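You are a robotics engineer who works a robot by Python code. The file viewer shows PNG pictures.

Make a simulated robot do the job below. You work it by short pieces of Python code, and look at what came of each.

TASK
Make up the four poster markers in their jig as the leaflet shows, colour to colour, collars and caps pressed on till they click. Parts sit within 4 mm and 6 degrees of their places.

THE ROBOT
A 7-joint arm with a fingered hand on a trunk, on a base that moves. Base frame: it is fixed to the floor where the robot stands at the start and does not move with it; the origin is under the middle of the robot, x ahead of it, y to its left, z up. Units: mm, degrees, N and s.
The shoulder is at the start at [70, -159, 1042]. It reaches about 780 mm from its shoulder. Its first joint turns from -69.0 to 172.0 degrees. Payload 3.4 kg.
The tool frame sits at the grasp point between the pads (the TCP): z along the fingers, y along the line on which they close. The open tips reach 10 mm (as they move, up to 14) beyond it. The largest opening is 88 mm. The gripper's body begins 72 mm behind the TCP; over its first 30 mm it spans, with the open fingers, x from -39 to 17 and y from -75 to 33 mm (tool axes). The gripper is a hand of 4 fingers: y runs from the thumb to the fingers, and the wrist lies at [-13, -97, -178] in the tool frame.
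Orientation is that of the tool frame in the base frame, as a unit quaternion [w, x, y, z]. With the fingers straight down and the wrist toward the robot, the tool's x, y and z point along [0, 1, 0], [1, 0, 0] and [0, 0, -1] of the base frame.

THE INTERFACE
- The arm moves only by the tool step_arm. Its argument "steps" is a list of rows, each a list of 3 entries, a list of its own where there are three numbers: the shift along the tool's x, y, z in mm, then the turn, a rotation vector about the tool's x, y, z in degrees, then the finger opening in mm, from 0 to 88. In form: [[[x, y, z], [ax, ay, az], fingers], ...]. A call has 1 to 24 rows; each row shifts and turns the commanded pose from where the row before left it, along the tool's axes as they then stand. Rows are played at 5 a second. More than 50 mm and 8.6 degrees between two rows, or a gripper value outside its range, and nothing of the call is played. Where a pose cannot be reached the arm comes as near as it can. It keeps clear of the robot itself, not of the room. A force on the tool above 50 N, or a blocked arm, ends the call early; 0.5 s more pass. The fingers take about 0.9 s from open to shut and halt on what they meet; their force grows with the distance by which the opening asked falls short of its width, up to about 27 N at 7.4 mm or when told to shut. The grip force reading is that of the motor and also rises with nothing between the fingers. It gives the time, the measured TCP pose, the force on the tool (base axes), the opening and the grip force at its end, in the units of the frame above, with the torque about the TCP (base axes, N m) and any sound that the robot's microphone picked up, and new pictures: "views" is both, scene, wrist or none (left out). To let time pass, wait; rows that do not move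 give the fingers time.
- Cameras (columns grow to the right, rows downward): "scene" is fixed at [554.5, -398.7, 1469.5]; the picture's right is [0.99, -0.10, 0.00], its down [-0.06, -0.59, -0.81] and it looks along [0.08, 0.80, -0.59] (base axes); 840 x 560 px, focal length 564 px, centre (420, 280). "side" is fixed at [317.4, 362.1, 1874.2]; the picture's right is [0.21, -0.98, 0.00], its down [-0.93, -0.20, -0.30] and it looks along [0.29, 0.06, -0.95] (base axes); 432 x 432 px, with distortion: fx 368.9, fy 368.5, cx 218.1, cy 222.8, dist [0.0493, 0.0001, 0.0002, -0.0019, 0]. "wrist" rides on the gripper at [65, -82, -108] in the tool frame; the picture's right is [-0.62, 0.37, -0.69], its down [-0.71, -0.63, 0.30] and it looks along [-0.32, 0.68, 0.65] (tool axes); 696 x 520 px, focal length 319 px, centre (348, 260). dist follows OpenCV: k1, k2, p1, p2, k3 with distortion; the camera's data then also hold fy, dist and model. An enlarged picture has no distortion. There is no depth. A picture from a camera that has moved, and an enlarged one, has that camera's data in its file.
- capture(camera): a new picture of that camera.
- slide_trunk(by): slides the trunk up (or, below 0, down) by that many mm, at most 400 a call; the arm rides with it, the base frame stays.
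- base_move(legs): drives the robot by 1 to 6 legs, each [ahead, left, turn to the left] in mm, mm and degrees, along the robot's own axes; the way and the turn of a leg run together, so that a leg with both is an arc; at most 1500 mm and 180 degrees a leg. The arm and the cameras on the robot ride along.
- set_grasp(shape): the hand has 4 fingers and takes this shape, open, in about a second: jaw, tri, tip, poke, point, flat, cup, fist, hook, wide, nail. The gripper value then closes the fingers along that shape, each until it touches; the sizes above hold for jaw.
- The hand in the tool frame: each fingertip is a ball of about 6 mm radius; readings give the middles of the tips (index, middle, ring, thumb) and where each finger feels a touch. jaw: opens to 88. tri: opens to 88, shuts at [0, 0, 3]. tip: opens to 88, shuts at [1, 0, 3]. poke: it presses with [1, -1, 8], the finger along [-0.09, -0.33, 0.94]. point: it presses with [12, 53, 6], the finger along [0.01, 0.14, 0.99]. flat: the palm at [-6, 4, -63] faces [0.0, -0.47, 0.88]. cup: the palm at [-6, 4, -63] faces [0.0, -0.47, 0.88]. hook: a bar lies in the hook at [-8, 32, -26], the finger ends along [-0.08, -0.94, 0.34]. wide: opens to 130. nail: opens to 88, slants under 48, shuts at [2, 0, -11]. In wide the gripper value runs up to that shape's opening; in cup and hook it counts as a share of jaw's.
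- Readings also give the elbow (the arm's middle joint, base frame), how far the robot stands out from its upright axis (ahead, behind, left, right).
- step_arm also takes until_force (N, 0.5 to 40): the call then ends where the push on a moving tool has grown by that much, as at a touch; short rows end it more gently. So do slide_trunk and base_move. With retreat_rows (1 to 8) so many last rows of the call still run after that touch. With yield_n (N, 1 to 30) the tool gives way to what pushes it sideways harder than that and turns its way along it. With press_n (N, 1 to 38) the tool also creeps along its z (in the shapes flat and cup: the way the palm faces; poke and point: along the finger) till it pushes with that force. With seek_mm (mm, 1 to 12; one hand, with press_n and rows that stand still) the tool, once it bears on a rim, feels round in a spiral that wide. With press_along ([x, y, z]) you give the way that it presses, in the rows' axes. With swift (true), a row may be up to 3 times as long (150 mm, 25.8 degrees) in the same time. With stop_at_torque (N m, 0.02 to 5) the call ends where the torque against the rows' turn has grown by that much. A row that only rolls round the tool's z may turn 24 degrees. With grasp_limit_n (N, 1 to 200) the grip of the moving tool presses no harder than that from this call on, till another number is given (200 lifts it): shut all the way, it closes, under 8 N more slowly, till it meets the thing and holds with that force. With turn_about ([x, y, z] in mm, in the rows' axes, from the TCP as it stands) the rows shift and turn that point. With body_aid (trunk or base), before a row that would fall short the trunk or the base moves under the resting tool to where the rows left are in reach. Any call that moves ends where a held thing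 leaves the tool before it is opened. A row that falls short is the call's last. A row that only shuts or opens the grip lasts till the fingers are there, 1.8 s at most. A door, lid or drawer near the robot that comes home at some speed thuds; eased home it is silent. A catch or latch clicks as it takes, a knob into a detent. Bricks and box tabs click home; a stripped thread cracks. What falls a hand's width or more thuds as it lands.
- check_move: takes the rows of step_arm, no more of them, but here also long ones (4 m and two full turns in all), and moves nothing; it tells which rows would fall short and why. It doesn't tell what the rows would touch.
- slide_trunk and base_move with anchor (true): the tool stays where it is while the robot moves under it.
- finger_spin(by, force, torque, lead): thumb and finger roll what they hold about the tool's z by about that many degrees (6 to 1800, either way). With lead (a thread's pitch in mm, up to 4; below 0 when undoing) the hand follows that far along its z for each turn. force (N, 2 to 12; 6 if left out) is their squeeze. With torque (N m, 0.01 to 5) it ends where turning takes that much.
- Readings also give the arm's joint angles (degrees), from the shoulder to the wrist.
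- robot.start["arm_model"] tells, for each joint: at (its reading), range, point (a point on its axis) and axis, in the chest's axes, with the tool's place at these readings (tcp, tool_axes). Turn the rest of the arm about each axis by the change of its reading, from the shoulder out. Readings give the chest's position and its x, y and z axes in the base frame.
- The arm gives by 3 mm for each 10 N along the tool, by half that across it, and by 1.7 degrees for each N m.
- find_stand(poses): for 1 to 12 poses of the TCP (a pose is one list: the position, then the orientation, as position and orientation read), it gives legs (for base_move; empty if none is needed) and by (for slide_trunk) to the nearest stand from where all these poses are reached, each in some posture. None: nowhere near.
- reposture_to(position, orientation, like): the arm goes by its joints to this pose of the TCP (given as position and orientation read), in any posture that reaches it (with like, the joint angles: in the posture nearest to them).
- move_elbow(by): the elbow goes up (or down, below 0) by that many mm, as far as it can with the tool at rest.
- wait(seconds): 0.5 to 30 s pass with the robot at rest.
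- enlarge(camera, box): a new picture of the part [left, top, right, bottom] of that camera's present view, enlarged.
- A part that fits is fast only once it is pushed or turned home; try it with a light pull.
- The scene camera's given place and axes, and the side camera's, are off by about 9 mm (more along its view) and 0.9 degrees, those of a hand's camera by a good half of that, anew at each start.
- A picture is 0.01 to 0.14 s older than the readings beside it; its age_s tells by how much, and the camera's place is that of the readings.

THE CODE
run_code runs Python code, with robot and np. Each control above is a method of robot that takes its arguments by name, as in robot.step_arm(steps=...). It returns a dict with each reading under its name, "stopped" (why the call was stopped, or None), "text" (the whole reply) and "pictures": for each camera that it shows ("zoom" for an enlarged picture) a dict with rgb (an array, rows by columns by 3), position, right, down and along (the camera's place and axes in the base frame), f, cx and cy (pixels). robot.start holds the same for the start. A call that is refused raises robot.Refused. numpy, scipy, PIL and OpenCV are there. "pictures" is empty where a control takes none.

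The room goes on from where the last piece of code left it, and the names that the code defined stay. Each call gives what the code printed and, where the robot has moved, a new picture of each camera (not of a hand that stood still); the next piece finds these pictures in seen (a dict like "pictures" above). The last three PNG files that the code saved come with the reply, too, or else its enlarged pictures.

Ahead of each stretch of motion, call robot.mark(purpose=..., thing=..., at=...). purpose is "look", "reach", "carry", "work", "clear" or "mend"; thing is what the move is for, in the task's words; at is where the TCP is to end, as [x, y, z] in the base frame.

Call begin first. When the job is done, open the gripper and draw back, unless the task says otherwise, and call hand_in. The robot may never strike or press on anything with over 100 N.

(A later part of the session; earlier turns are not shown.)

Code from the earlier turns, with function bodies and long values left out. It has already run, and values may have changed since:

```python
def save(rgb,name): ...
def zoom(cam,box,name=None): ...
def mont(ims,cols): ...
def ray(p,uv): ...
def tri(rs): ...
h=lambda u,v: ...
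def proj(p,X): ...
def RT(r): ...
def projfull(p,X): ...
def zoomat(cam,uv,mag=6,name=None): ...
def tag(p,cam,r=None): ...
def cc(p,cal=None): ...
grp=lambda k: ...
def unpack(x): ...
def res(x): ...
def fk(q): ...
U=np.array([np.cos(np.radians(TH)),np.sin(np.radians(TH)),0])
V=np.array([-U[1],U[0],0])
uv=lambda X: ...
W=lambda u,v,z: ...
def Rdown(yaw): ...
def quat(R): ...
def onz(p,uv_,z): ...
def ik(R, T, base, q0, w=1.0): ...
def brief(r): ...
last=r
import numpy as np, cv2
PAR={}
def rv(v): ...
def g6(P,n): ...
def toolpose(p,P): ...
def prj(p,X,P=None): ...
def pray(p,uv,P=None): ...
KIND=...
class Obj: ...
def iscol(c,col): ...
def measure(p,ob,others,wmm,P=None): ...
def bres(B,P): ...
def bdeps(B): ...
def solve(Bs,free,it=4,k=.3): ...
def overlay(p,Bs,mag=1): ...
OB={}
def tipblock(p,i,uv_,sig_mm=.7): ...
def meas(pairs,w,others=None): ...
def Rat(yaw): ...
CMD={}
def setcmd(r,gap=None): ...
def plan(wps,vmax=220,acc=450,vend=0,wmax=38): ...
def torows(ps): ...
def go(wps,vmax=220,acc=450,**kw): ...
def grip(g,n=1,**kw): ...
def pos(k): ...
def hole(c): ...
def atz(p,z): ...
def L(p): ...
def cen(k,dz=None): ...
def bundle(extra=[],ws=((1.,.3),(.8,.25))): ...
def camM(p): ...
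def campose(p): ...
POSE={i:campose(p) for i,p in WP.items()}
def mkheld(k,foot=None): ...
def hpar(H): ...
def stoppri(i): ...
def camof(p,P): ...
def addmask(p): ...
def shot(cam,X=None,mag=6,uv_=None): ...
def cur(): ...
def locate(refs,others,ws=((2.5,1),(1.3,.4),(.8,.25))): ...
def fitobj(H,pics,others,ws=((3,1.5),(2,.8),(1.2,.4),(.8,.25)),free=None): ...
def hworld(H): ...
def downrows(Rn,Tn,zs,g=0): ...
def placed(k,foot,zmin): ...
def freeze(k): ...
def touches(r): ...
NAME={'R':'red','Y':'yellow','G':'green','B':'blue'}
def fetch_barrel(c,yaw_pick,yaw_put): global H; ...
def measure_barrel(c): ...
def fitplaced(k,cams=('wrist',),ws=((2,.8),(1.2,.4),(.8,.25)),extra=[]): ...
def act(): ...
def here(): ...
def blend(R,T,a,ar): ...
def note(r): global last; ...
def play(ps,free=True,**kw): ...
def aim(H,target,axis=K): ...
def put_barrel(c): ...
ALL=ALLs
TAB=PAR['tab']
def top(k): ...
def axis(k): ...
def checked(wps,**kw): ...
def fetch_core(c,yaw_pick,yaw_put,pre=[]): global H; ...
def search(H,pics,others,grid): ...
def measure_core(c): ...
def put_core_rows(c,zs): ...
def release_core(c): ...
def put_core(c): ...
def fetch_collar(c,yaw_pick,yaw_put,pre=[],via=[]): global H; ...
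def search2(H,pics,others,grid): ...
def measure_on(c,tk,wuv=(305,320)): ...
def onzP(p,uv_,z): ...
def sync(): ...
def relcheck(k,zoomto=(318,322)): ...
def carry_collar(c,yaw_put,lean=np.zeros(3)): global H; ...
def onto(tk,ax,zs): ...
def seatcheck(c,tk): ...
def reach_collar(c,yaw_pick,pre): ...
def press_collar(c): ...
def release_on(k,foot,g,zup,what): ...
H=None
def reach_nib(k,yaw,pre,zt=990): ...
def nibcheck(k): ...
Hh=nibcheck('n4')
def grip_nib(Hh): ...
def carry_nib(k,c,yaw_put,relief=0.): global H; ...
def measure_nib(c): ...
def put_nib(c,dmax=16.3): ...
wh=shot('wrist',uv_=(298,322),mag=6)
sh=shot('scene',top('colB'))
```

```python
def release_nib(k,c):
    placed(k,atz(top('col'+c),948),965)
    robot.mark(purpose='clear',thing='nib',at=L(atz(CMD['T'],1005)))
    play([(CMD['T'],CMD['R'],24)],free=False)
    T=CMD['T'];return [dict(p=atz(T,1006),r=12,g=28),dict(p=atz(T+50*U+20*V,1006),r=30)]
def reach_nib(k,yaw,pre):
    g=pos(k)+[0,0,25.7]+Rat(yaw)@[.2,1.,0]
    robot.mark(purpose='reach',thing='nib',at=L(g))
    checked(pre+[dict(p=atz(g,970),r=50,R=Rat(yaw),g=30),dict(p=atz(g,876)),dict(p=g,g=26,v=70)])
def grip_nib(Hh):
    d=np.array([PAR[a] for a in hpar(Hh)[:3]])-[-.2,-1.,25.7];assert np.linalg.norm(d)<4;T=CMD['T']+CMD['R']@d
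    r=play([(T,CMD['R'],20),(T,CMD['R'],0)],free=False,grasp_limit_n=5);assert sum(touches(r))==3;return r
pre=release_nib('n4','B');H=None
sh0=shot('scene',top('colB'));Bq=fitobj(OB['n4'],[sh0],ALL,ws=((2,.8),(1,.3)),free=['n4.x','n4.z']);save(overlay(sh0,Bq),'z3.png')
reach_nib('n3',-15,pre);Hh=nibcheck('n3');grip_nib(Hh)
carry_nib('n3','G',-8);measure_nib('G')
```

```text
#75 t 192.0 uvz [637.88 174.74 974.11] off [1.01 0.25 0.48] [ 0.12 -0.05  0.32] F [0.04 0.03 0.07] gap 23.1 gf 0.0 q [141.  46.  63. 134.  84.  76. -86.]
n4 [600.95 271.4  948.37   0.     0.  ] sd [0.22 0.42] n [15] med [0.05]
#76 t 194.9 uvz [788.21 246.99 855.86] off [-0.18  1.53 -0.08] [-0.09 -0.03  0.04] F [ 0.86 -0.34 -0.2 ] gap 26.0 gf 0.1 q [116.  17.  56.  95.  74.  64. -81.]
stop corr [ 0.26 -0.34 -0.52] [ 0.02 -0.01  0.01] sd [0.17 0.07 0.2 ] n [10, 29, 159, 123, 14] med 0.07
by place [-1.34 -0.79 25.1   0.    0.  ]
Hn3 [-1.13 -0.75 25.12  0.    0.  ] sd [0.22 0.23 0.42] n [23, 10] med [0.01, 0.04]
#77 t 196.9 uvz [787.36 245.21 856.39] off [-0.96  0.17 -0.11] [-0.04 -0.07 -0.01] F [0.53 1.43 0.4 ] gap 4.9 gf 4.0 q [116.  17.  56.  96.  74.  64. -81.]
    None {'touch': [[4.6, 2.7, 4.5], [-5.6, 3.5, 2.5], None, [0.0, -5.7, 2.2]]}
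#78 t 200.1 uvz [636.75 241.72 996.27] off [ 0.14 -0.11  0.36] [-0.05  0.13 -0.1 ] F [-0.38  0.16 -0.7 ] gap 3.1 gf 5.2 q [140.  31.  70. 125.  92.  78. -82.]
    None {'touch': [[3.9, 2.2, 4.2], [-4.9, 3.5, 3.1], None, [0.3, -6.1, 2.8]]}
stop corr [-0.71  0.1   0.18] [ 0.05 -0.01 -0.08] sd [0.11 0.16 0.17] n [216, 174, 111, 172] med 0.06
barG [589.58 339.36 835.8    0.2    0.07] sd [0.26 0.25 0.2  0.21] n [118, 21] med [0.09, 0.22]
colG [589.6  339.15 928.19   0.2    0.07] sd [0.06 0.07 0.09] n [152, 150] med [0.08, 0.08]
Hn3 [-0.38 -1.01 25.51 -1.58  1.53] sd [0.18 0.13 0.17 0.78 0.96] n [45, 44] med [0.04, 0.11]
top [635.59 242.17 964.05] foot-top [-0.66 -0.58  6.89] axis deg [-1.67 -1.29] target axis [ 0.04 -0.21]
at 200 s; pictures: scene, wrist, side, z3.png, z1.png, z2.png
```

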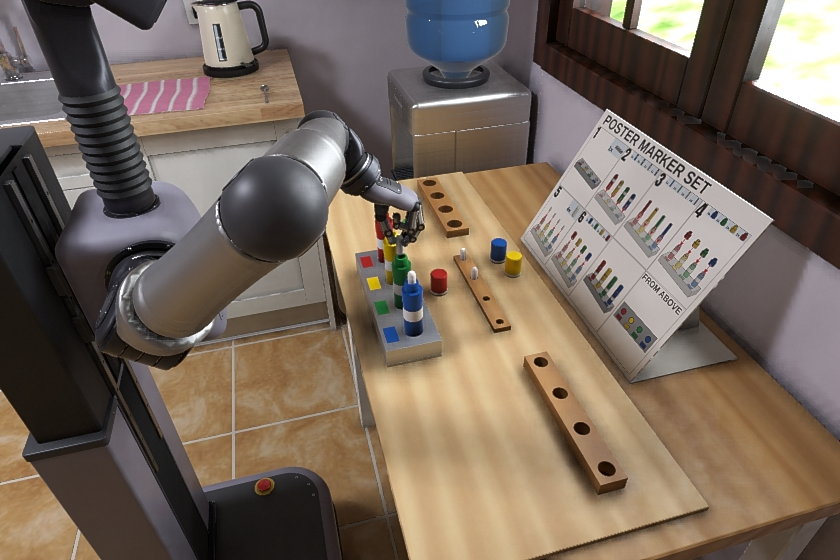

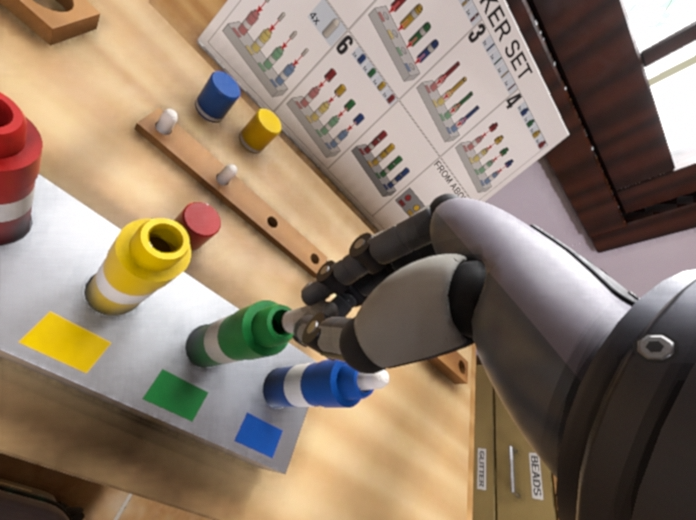

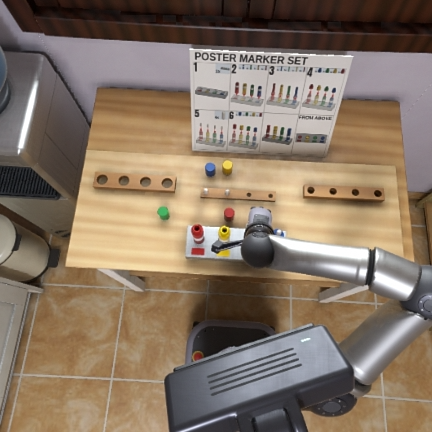

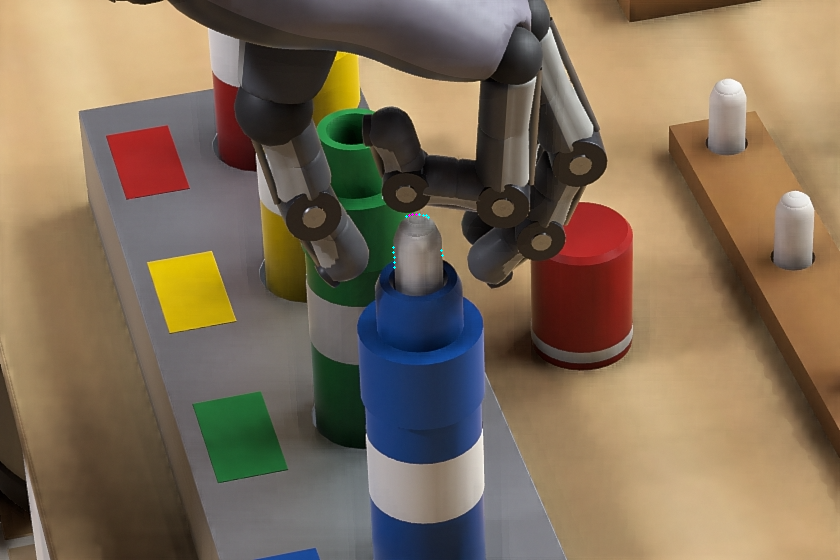

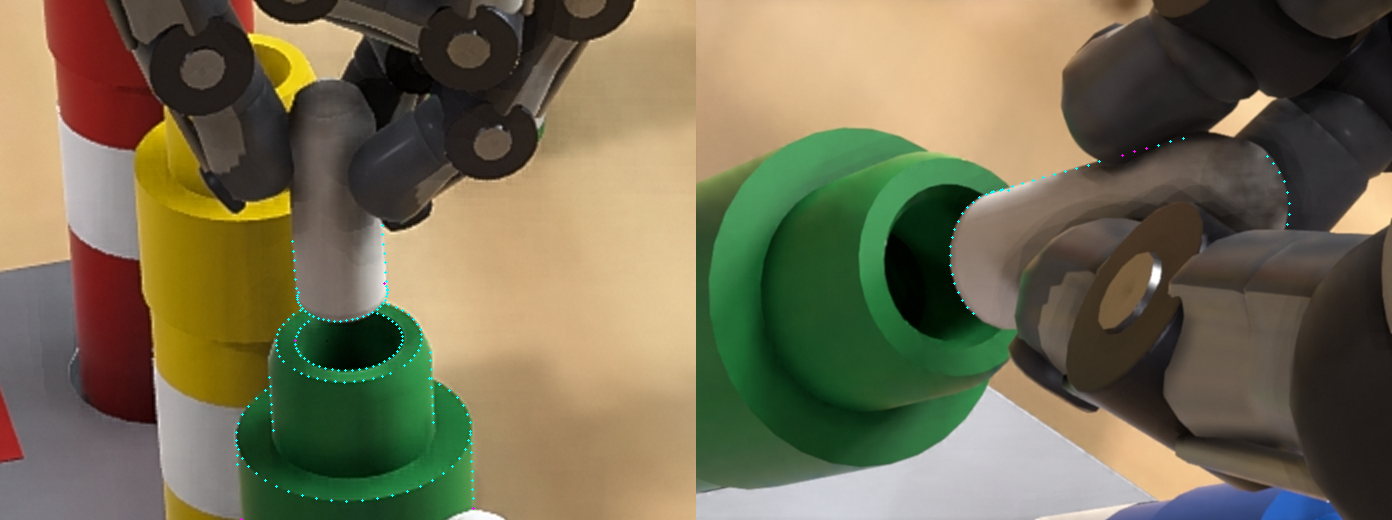

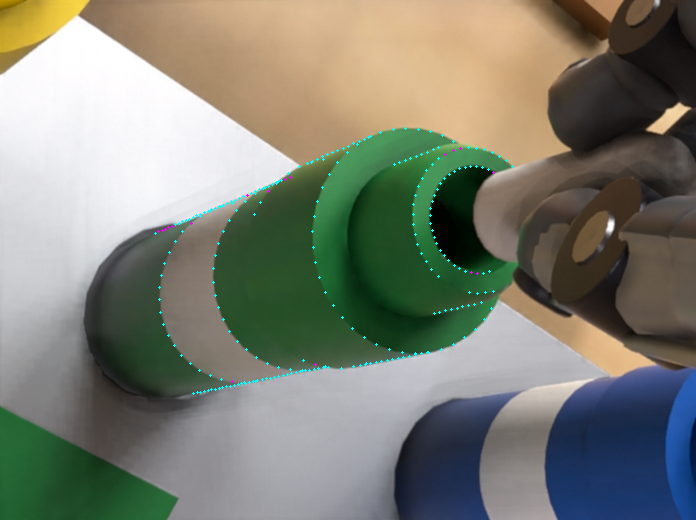

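```python
d=put_nib('G',16.);assert d>14
pre=release_nib('n3','G');H=None
reach_nib('n2',-15,pre);Hh=nibcheck('n2');grip_nib(Hh)
carry_nib('n2','Y',-8);measure_nib('Y')
```

```text
#79 t 202.5 uvz [638.05 243.78 973.82] off [-0.02  0.86  0.73] [-0.14 -0.26 -0.12] F [-0.02 -0.1   1.  ] gap 2.2 gf 5.0 q [138.  30.  68. 125.  90.  77. -81.]
    None {'touch': [[3.7, 3.6, 3.2], [-4.5, 4.0, 3.2], None, [-0.1, -5.7, 2.9]]}
depth 15.3
#80 t 203.8 uvz [638.09 243.87 973.31] off [0.03 0.95 0.22] [-0.15 -0.24 -0.11] F [-0.   -0.01  0.64] gap 21.9 gf 0.0 q [138.  29.  68. 125.  90.  77. -81.]
#81 t 206.7 uvz [788.97 310.84 855.18] off [ 0.71  0.37 -0.77] [ 0.04  0.01 -0.  ] F [1.61 0.55 0.  ] gap 23.6 gf 0.0 q [115.   5.  57.  86.  79.  65. -80.]
stop corr [-0.47  0.13  0.91] [-0.    0.02  0.04] sd [0.09 0.07 0.12] n [29, 167, 171, 90] med 0.08
by place [-0.75 -1.08 25.85  0.    0.  ]
Hn2 [-0.8  -1.1  25.91  0.    0.  ] sd [0.16 0.14 0.25] n [25, 22] med [0.03, 0.04]
#82 t 208.3 uvz [787.68 310.68 856.16] off [-0.58  0.63  0.7 ] [0.06 0.04 0.  ] F [1.07 0.34 1.2 ] gap 4.1 gf 4.0 q [115.   5.  57.  86.  79.  65. -80.]
    None {'touch': [[5.0, 4.9, 3.8], [-3.7, 6.4, 2.9], None, [0.2, -4.4, 3.6]]}
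#83 t 211.0 uvz [635.76 311.43 996.32] off [-1.36 -0.89  0.64] [ 0.16 -0.17 -0.23] F [-0.73  0.52 -0.1 ] gap 3.1 gf 4.3 q [137.  17.  74. 116.  94.  79. -77.]
    None {'touch': [[4.8, 5.1, 4.2], [-4.5, 5.7, 3.7], None, [0.3, -5.3, 2.8]]}
stop corr [ 0.43  0.52 -0.17] [ 0.02  0.08 -0.04] sd [0.08 0.12 0.11] n [270, 130, 173, 167, 174] med 0.07
barY [578.9  408.66 835.8    0.19   0.28] sd [0.24 0.24 0.2  0.2 ] n [117, 39] med [0.1, 0.17]
colY [579.11 408.47 928.2    0.19   0.28] sd [0.06 0.07 0.08] n [159, 166] med [0.08, 0.07]
Hn2 [-0.05 -0.14 25.82  0.79 -0.59] sd [0.18 0.13 0.18 0.83 0.8 ] n [50, 45] med [0.06, 0.09]
top [636.25 312.26 964.07] foot-top [-0.18 -0.25  6.27] axis deg [0.77 0.27] target axis [ 0.25 -0.23]
at 211 s; pictures: scene, wrist, side, z1.png, z2.png
```

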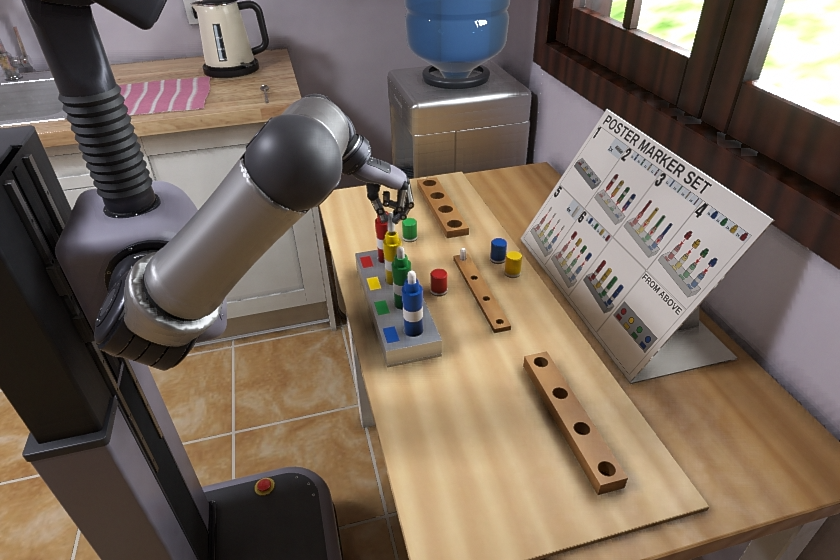

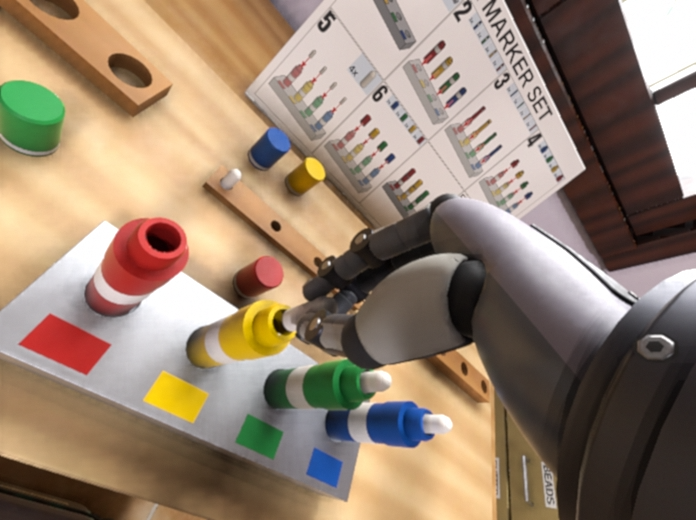

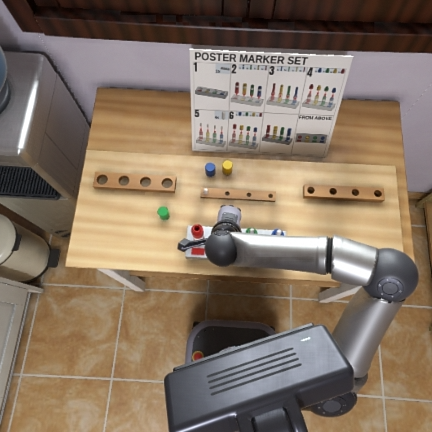

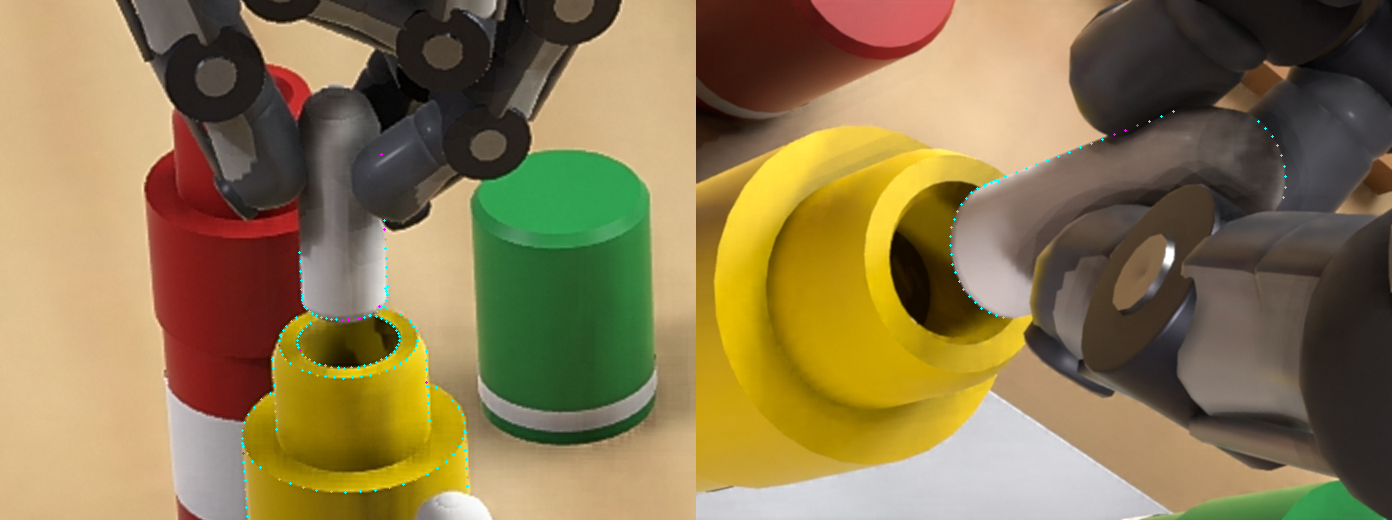

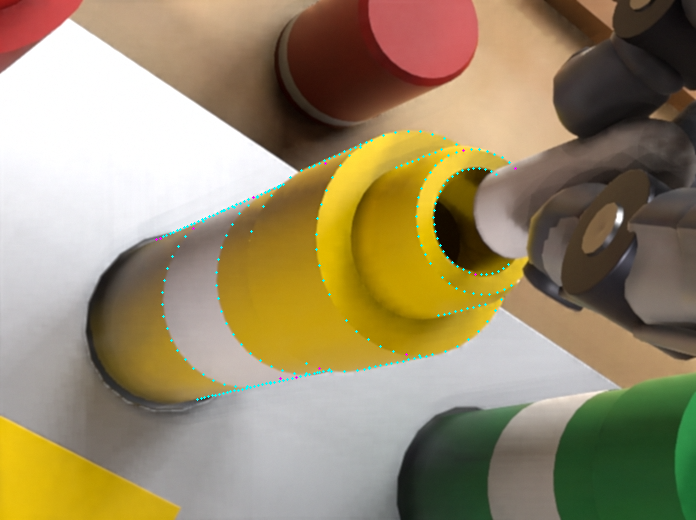

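```python
def nibcheck(k):
    wh=shot('wrist',cen(k),6);sh=shot('scene',cen(k));oth=[o for o in ALL if o.name!=k]
    refs=[(shot('wrist',cen(j),5),OB[j]) for j in('capY','capB','capR','capG')]
    try: locate(refs,ALL)
    except Exception as e: print(e)
    Hh=mkheld(k);Hh.zmin=843;print('by place',np.array([PAR[a] for a in hpar(Hh)]))
    Bh=fitobj(Hh,[wh,sh],oth,ws=((2,.8),(1.2,.4),(.8,.25)),free=hpar(Hh)[:3]);return Hh
d=put_nib('Y',16.);assert d>14
pre=release_nib('n2','Y');H=None
reach_nib('n1',-15,pre);print(last['elbow']);Hh=nibcheck('n1');grip_nib(Hh)
carry_nib('n1','R',-8);measure_nib('R')
```

```text
#84 t 213.5 uvz [636.59 310.79 973.4 ] off [ 0.09 -1.31 -0.24] [-0.05 -0.    0.39] F [-0.04  0.41 -0.3 ] gap 4.3 gf 5.1 q [136.  17.  71. 118.  90.  76. -74.]
    None {'touch': [[4.6, 5.2, 3.5], [-3.4, 5.4, 3.9], None, [1.5, -5.0, 3.2]]}
depth 16.2
#85 t 214.9 uvz [636.57 311.05 973.38] off [ 0.06 -1.06 -0.25] [-0.05  0.    0.31] F [ 0.03 -0.08  0.24] gap 22.6 gf 0.1 q [136.  17.  72. 118.  90.  76. -74.]
#86 t 217.5 uvz [788.59 375.89 855.17] off [ 0.46  0.72 -0.77] [-0.25 -0.01  0.09] F [-0.33  0.46  0.4 ] gap 26.3 gf 0.1 q [112.  -7.  59.  73.  83.  67. -82.]
[527.7, 232.5, 1134.9]
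stop corr [-0.79  0.17  0.12] [-0.03  0.01  0.  ] sd [0.12 0.12 0.13] n [22, 119, 87] med 0.07
by place [-0.86 -0.48 25.05  0.    0.  ]
Hn1 [-0.7  -0.54 24.84  0.    0.  ] sd [0.16 0.12 0.27] n [26, 29] med [0.06, 0.05]
#87 t 219.1 uvz [787.92 375.05 855.87] off [-0.68  0.22 -0.66] [-0.19 -0.03  0.07] F [-0.15  0.94  0.1 ] gap 2.9 gf 3.4 q [112.  -7.  59.  73.  83.  67. -82.]
    None {'touch': [[4.1, 2.9, 4.3], [-5.1, 4.1, 2.8], None, [0.2, -6.3, 2.4]]}
#88 t 221.8 uvz [637.33 380.37 994.64] off [-0.33 -1.94 -0.75] [-0.07  0.14 -0.03] F [ 0.4  -0.06 -0.1 ] gap 5.1 gf 5.6 q [135.   3.  76. 103.  96.  80. -76.]
    None {'touch': [[3.9, 2.3, 3.3], [-5.0, 4.5, 1.0], None, [0.4, -6.6, 2.6]]}
stop corr [-0.27  0.68 -0.54] [ 0.03 -0.01 -0.06] sd [0.08 0.13 0.13] n [212, 172, 173, 27, 173] med 0.06
barR [567.85 478.24 835.8   -0.31   0.23] sd [0.25 0.24 0.2  0.2 ] n [125, 40] med [0.11, 0.16]
colR [567.99 478.42 928.12  -0.31   0.23] sd [0.06 0.07 0.09] n [161, 152] med [0.07, 0.05]
Hn1 [-1.16 -1.04 24.71  1.42 -0.57] sd [0.18 0.14 0.14 0.74 0.85] n [39, 62] med [0.04, 0.13]
top [636.28 383.41 963.99] foot-top [-0.47 -3.37  5.4 ] axis deg [1.61 0.41] target axis [0.28 0.27]
at 222 s; pictures: scene, wrist, side, z1.png, z2.png
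```

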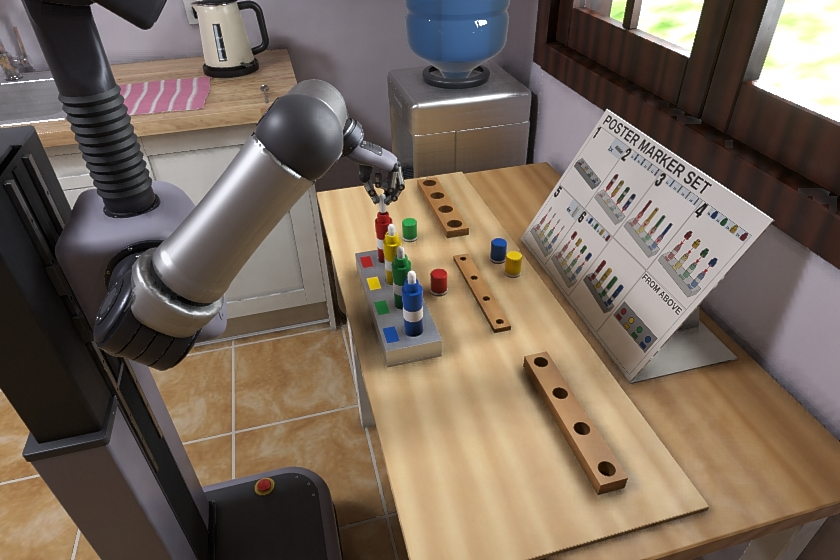

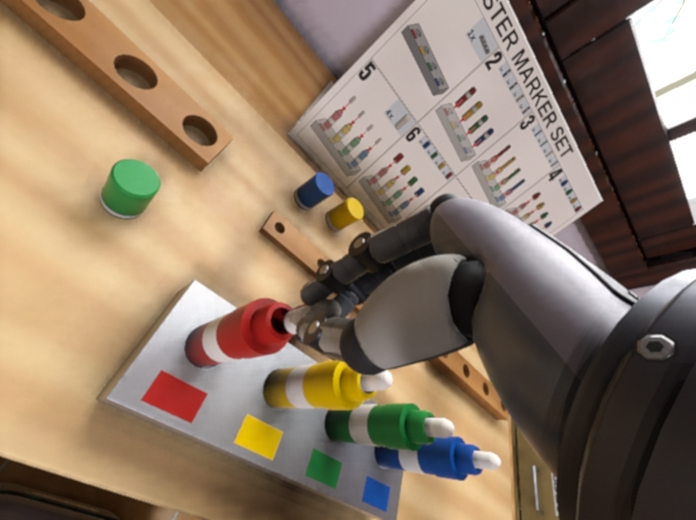

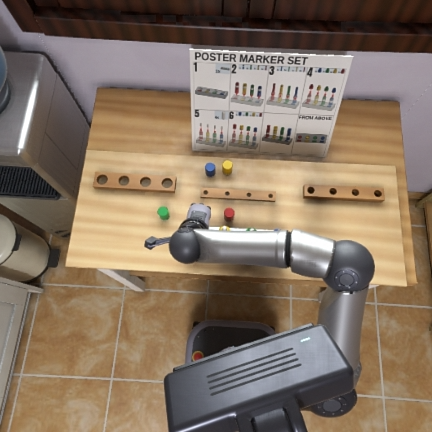

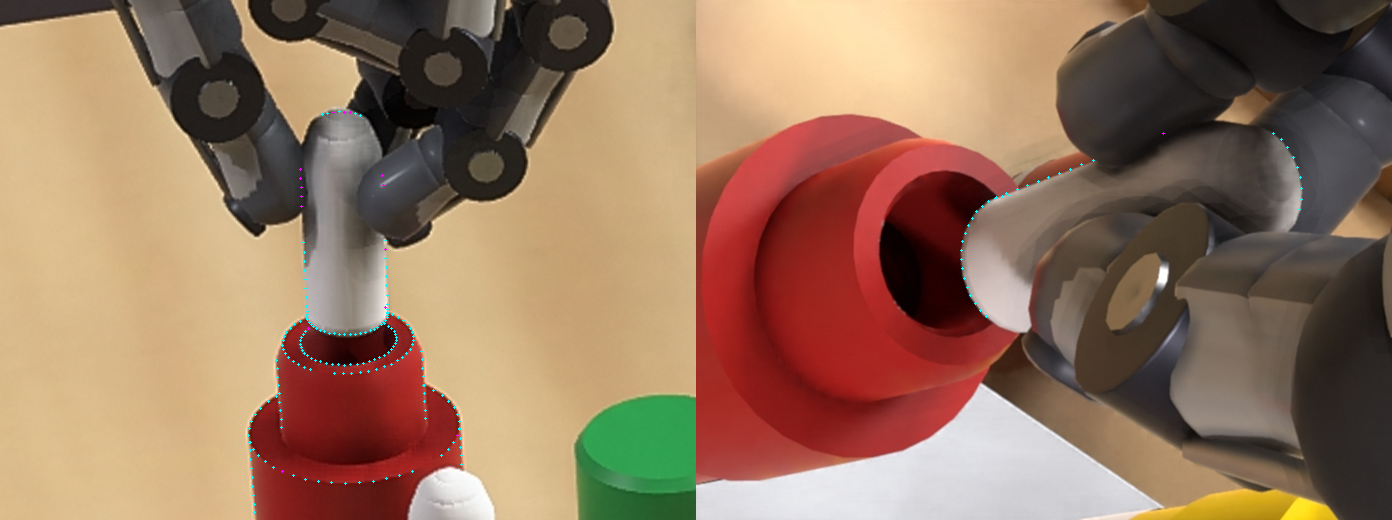

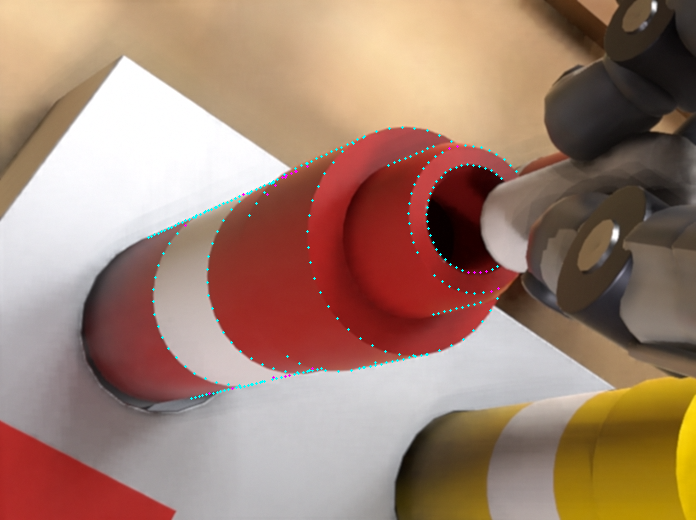

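```python
ps,Tn=onto('colR',axis('barR'),[4.5,3,1.2,-.5,-3,-6.5,-10,-12.5,-14,-15,-15.7])
robot.mark(purpose='carry',thing='nib',at=L(ps[-1][0]))
r=play(ps,free=False,until_force=2.5);d=Tn[2]-POSE[cur()][1][2];print('depth',round(d,1));assert d>14
pre=release_nib('n1','R')[:1];H=None
def reach_cap(c,yaw,pre,zt=1010,rr=22):
    k='cap'+c;g=pos(k)+[0,0,30]+Rat(yaw)@[0,.7,0]
    robot.mark(purpose='reach',thing=NAME[c]+' cap',at=L(g))
    checked(pre+[dict(p=atz(g,zt),r=rr,R=Rat(yaw),g=48),dict(p=atz(g,885)),dict(p=g,g=43,v=80)])
    Hh,wh,Bh=relcheck(k);save(overlay(wh,Bh),'z3.png');return Hh
def grip_cap(Hh):
    d=np.array([PAR[a] for a in hpar(Hh)[:2]]+[0])-[0,-.7,0];assert np.linalg.norm(d)<4,'off centre'
    T=CMD['T']+CMD['R']@d
    r=play(([(T,CMD['R'],37)] if np.linalg.norm(d)>1 else [])+[(T if np.linalg.norm(d)>1 else CMD['T'],CMD['R'],18)],free=False,grasp_limit_n=6);assert sum(touches(r))==3,'touch'
Hh=reach_cap('R',-82,pre);print(last['elbow'])
```

```text
#89 t 224.5 uvz [638.29 386.18 973.9 ] off [ 0.92  1.31 -0.15] [-0.17 -0.02 -0.09] F [ 0.49 -0.08 -0.6 ] gap 5.1 gf 5.0 q [134.   2.  74. 104.  93.  78. -72.]
    None {'touch': [[4.1, 3.1, 2.5], [-4.1, 3.9, 1.5], None, [-0.2, -6.0, 2.4]]}
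depth 15.9
#90 t 225.9 uvz [638.42 386.34 973.89] off [ 1.05  1.46 -0.16] [-0.13 -0.07 -0.09] F [-0.17  0.1  -0.23] gap 23.6 gf 0.0 q [134.   2.  74. 104.  93.  78. -72.]
#91 t 229.9 uvz [717.58 301.44 860.95] off [1.45 0.36 0.71] [-0.11 -0.1   0.01] F [-0.04  0.41 -1.1 ] gap 42.0 gf 0.0 q [118. -12.  51.  71. 114.  94. -32.]
HcapR [ 0.   -0.85 30.47  0.    0.  ] sd [0.2  0.34 0.54] n [114] med [0.05]
[515.1, 250.9, 1150.8]
at 230 s; pictures: scene, wrist, side, z3.png
```

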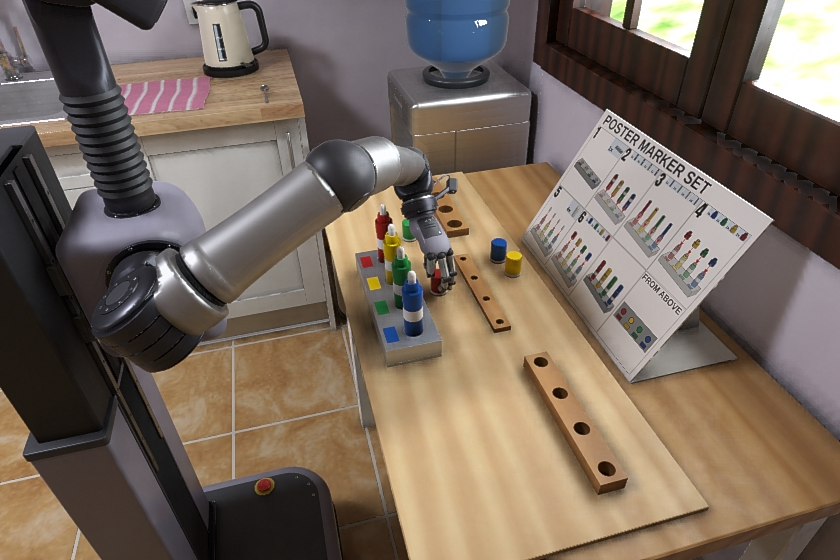

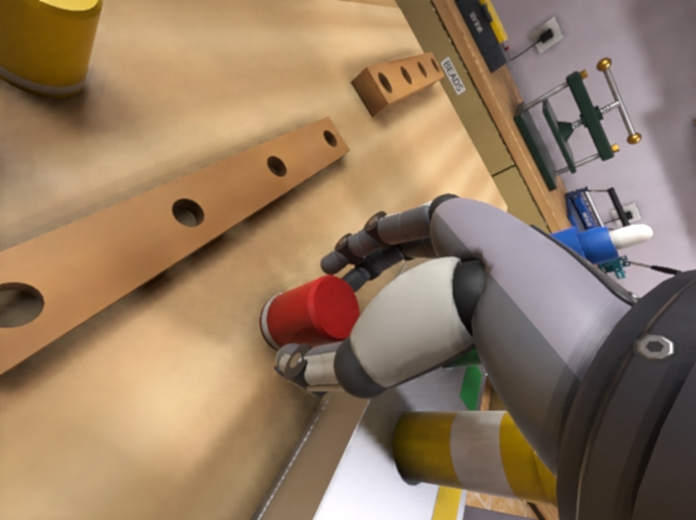

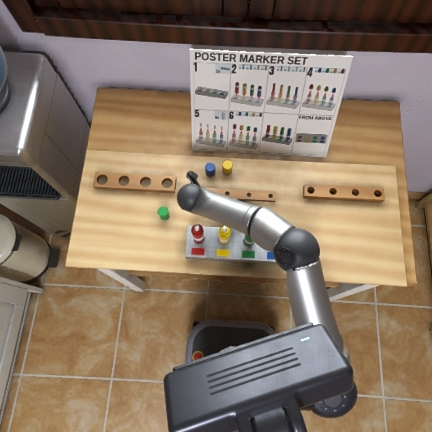

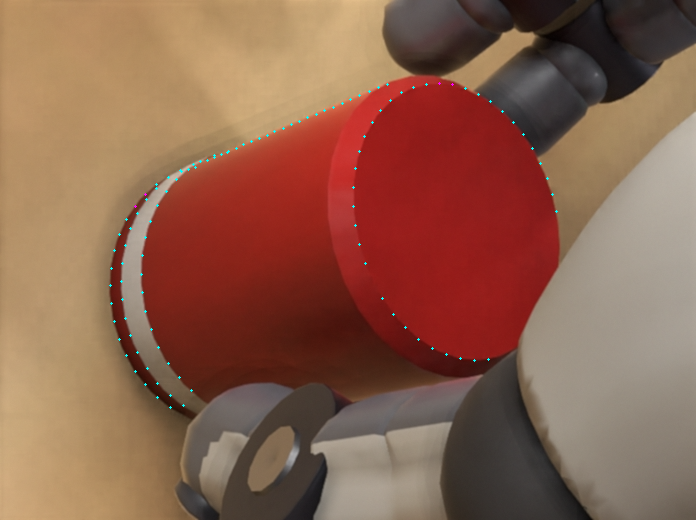

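```python
def carry_cap(c,yaw_put,rr=30):
    global H
    k='cap'+c;z=POSE[cur()][1][2]-TAB-.4
    H=mkheld(k,foot=[0,-.8,z]);freeze(k)
    T=CMD['T'];tg=atz(top('col'+c),987+z)+Rat(yaw_put)@[0,.8,0]
    robot.mark(purpose='carry',thing=NAME[c]+' cap',at=L(atz(tg,949+z)))
    r=checked([dict(p=T+[0,0,12],v=70),dict(p=atz(T,z+1006),r=rr),dict(p=atz(tg,z+1006),r=14,R=Rat(yaw_put)),dict(p=tg)]);assert sum(touches(r))==3
grip_cap(Hh);carry_cap('R',-8);measure_on('R','colR',wuv=(300,320))
```

```text
#92 t 231.1 uvz [717.7  301.51 861.17] off [1.06 0.3  0.68] [-0.   -0.07  0.01] F [ 0.02 -0.08 -0.1 ] gap 26.9 gf 6.1 q [118. -12.  51.  71. 114.  94. -32.]
    None {'touch': [[5.8, 15.0, 3.4], [-5.5, 15.1, 2.5], None, [0.6, -13.4, 2.0]]}
#93 t 235.1 uvz [ 636.56  382.93 1018.66] off [-0.52 -0.36  1.14] [ 0.12 -0.14 -0.03] F [ 0.02 -0.51  0.  ] gap 25.1 gf 6.0 q [139.   3.  76. 100. 100.  80. -79.]
    None {'touch': [[6.7, 14.6, 3.1], [-5.8, 14.1, 2.8], None, [1.2, -14.6, 2.0]]}
stop corr [-0.15  0.65 -0.94] [ 0.   -0.02 -0.01] sd [0.09 0.15 0.13] n [234, 172, 173, 173] med 0.07
HcapR [ 0.05 -0.01 30.73  0.57 -1.49] sd [0.14 0.12 0.08 0.27 0.33] n [110, 144] med [0.06, 0.06]
barR [567.92 478.2  835.8   -0.16   0.36] sd [0.27 0.24 0.2  0.21] n [115, 37] med [0.08, 0.2]
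colR [568.22 478.26 928.12  -0.16   0.36] sd [0.06 0.08 0.1 ] n [140, 146] med [0.08, 0.1]
top [636.55 383.11 963.98] foot-top [-0.06  0.6  23.01] axis deg [0.61 1.28] target axis [0.39 0.1 ]
at 235 s; pictures: scene, wrist, side, z1.png, z2.png
```

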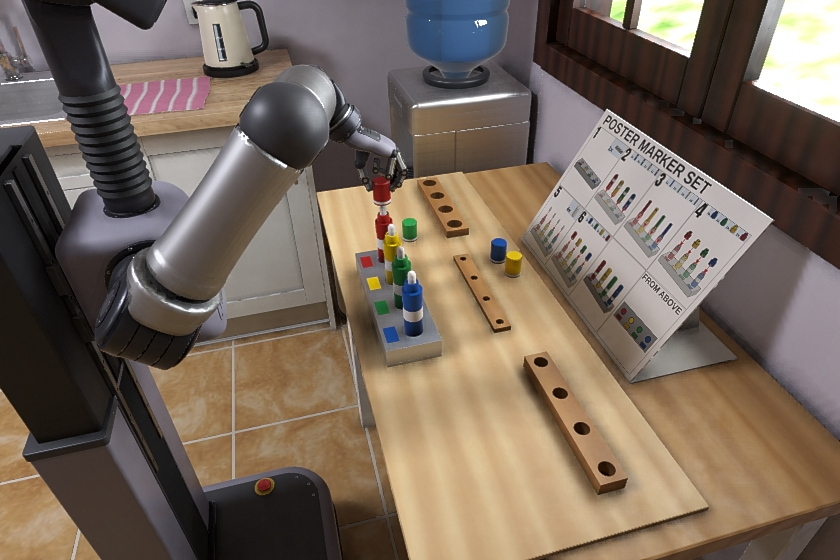

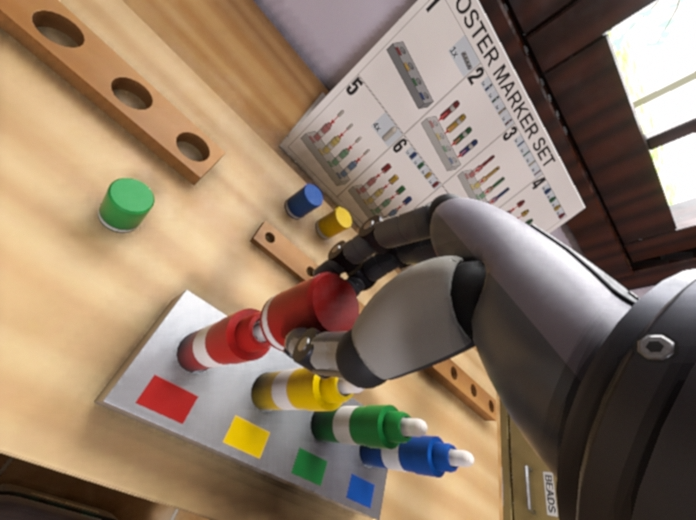

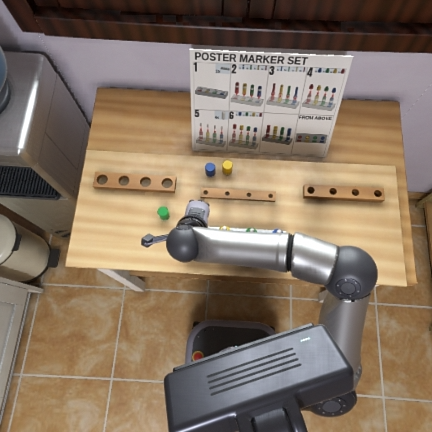

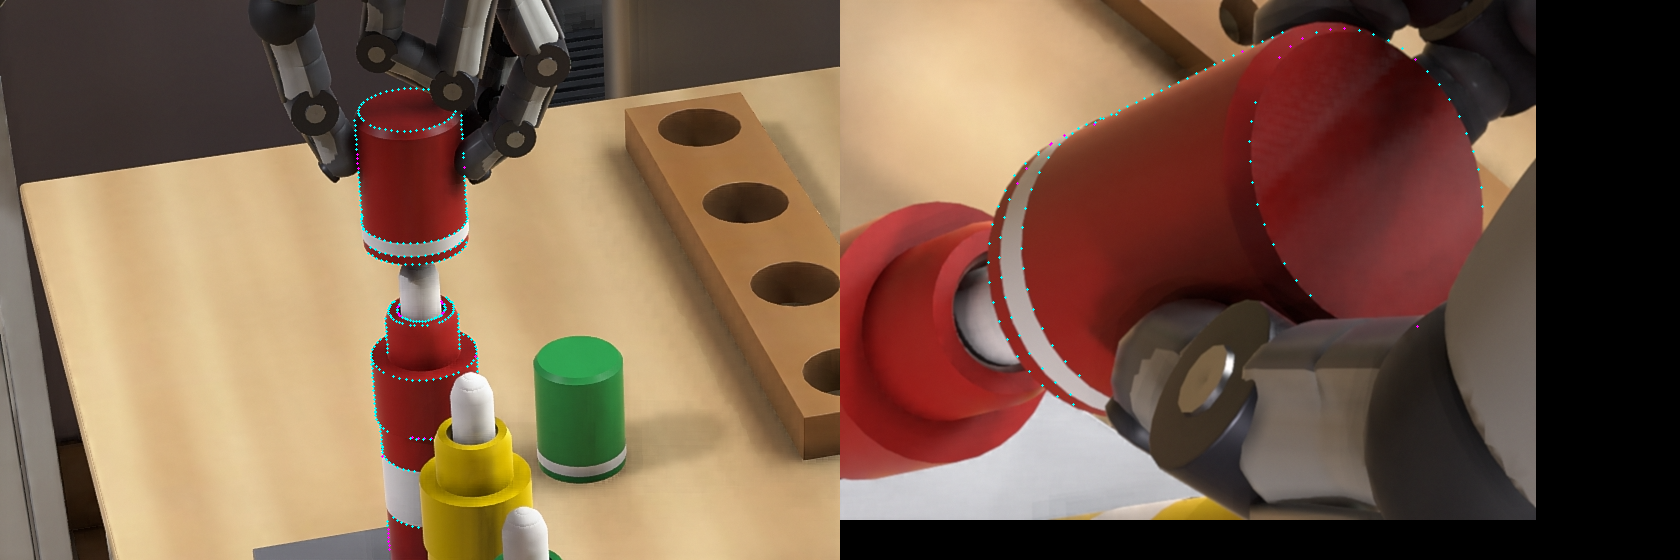

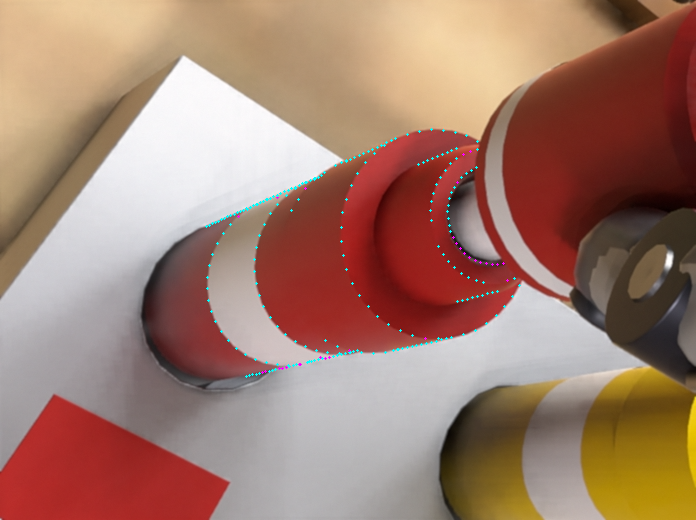

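```python
def seatcheck(c,tk):
    wj=shot('wrist',hole(c),mag=2);wh=shot('wrist',uv_=(300,320),mag=5);sh=shot('scene',top(tk))
    refs=[(wj,OB['jig'])]+[(shot('wrist',cen(k),5),OB[k]) for k in('capG','capB','capR','capY') if OB[k] in ALL and OB[k].zname=='tab']
    locate(refs,ALL+[H]);Bh=fitobj(H,[wh,sh],[o for o in ALL if o.kind!='nib'],ws=((3,1.5),(2,.8),(1.2,.4),(.8,.25)))
    R,t=hworld(H);print('foot-top',uv(t-top(tk)),'foot z',t[2].round(2),'axis deg',np.degrees(uv(R[:,2]))[:2])
    save(mont([overlay(sh,Bh),overlay(wh,Bh)],2),'z1.png');save(sh['rgb'],'z2.png');return t
def press_cap(c):
    tk='col'+c;ps,Tn=onto(tk,axis('bar'+c),[21,17,12,7,3.5,1,-1,-3.5,-7,-10.5,-12.5,-13.6,-14.3])
    robot.mark(purpose='carry',thing=NAME[c]+' cap',at=L(ps[-1][0]))
    r=play(ps,free=False,until_force=3)
    t=seatcheck(c,tk);assert t[2]<952.5,'not on the neck'
    robot.mark(purpose='work',thing=NAME[c]+' cap',at=L(CMD['T']-[0,0,2]))
    r=play([(CMD['T'],CMD['R'],0)]*6,free=False,press_n=15,grasp_limit_n=18)
    t=seatcheck(c,tk);assert r.get('heard')=='snap','no click'
press_cap('R')
```

```text
#94 t 238.0 uvz [636.73 381.64 980.46] off [-0.01 -0.28 -0.14] [-0.19 -0.11 -0.08] F [-0.63  1.11  0.7 ] gap 26.5 gf 5.6 q [136.   3.  73. 105.  96.  76. -73.]
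    None {'touch': [[7.1, 14.8, 3.4], [-6.3, 15.0, 2.8], None, [1.3, -14.6, 1.7]]}
stop corr [0.15 0.45 0.25] [0.08 0.01 0.02] sd [0.07 0.13 0.13] n [202, 172, 173, 173] med 0.06
HcapR [ 0.07 -0.33 30.43  1.18 -1.11] sd [0.14 0.12 0.08 0.26 0.31] n [113, 134] med [0.06, 0.09]
foot-top [  0.22  -0.32 -13.69] foot z 950.29 axis deg [ 0.95 -0.16]
#95 t 240.0 uvz [636.15 383.08 977.79] off [-0.59  1.16 -2.81] [ 0.08 -0.5   0.  ] F [-0.04 -0.22 14.15] gap 24.2 gf 17.7 q [136.   2.  73. 105.  95.  75. -73.]
    None {'touch': [[6.9, 15.2, 2.6], [-6.0, 14.4, 2.6], None, [-0.3, -13.7, 2.3]], 'heard': 'snap'}
stop corr [ 0.46 -0.06 -0.57] [ 0.03 -0.01 -0.03] sd [0.07 0.12 0.13] n [202, 172, 173, 173] med 0.06
HcapR [-0.17 -0.17 28.33  0.92 -1.54] sd [0.15 0.12 0.09 0.28 0.32] n [111, 125] med [0.07, 0.06]
foot-top [  0.26   0.41 -15.08] foot z 948.9 axis deg [0.34 0.08]
at 240 s; pictures: scene, wrist, side, z1.png, z2.png
```

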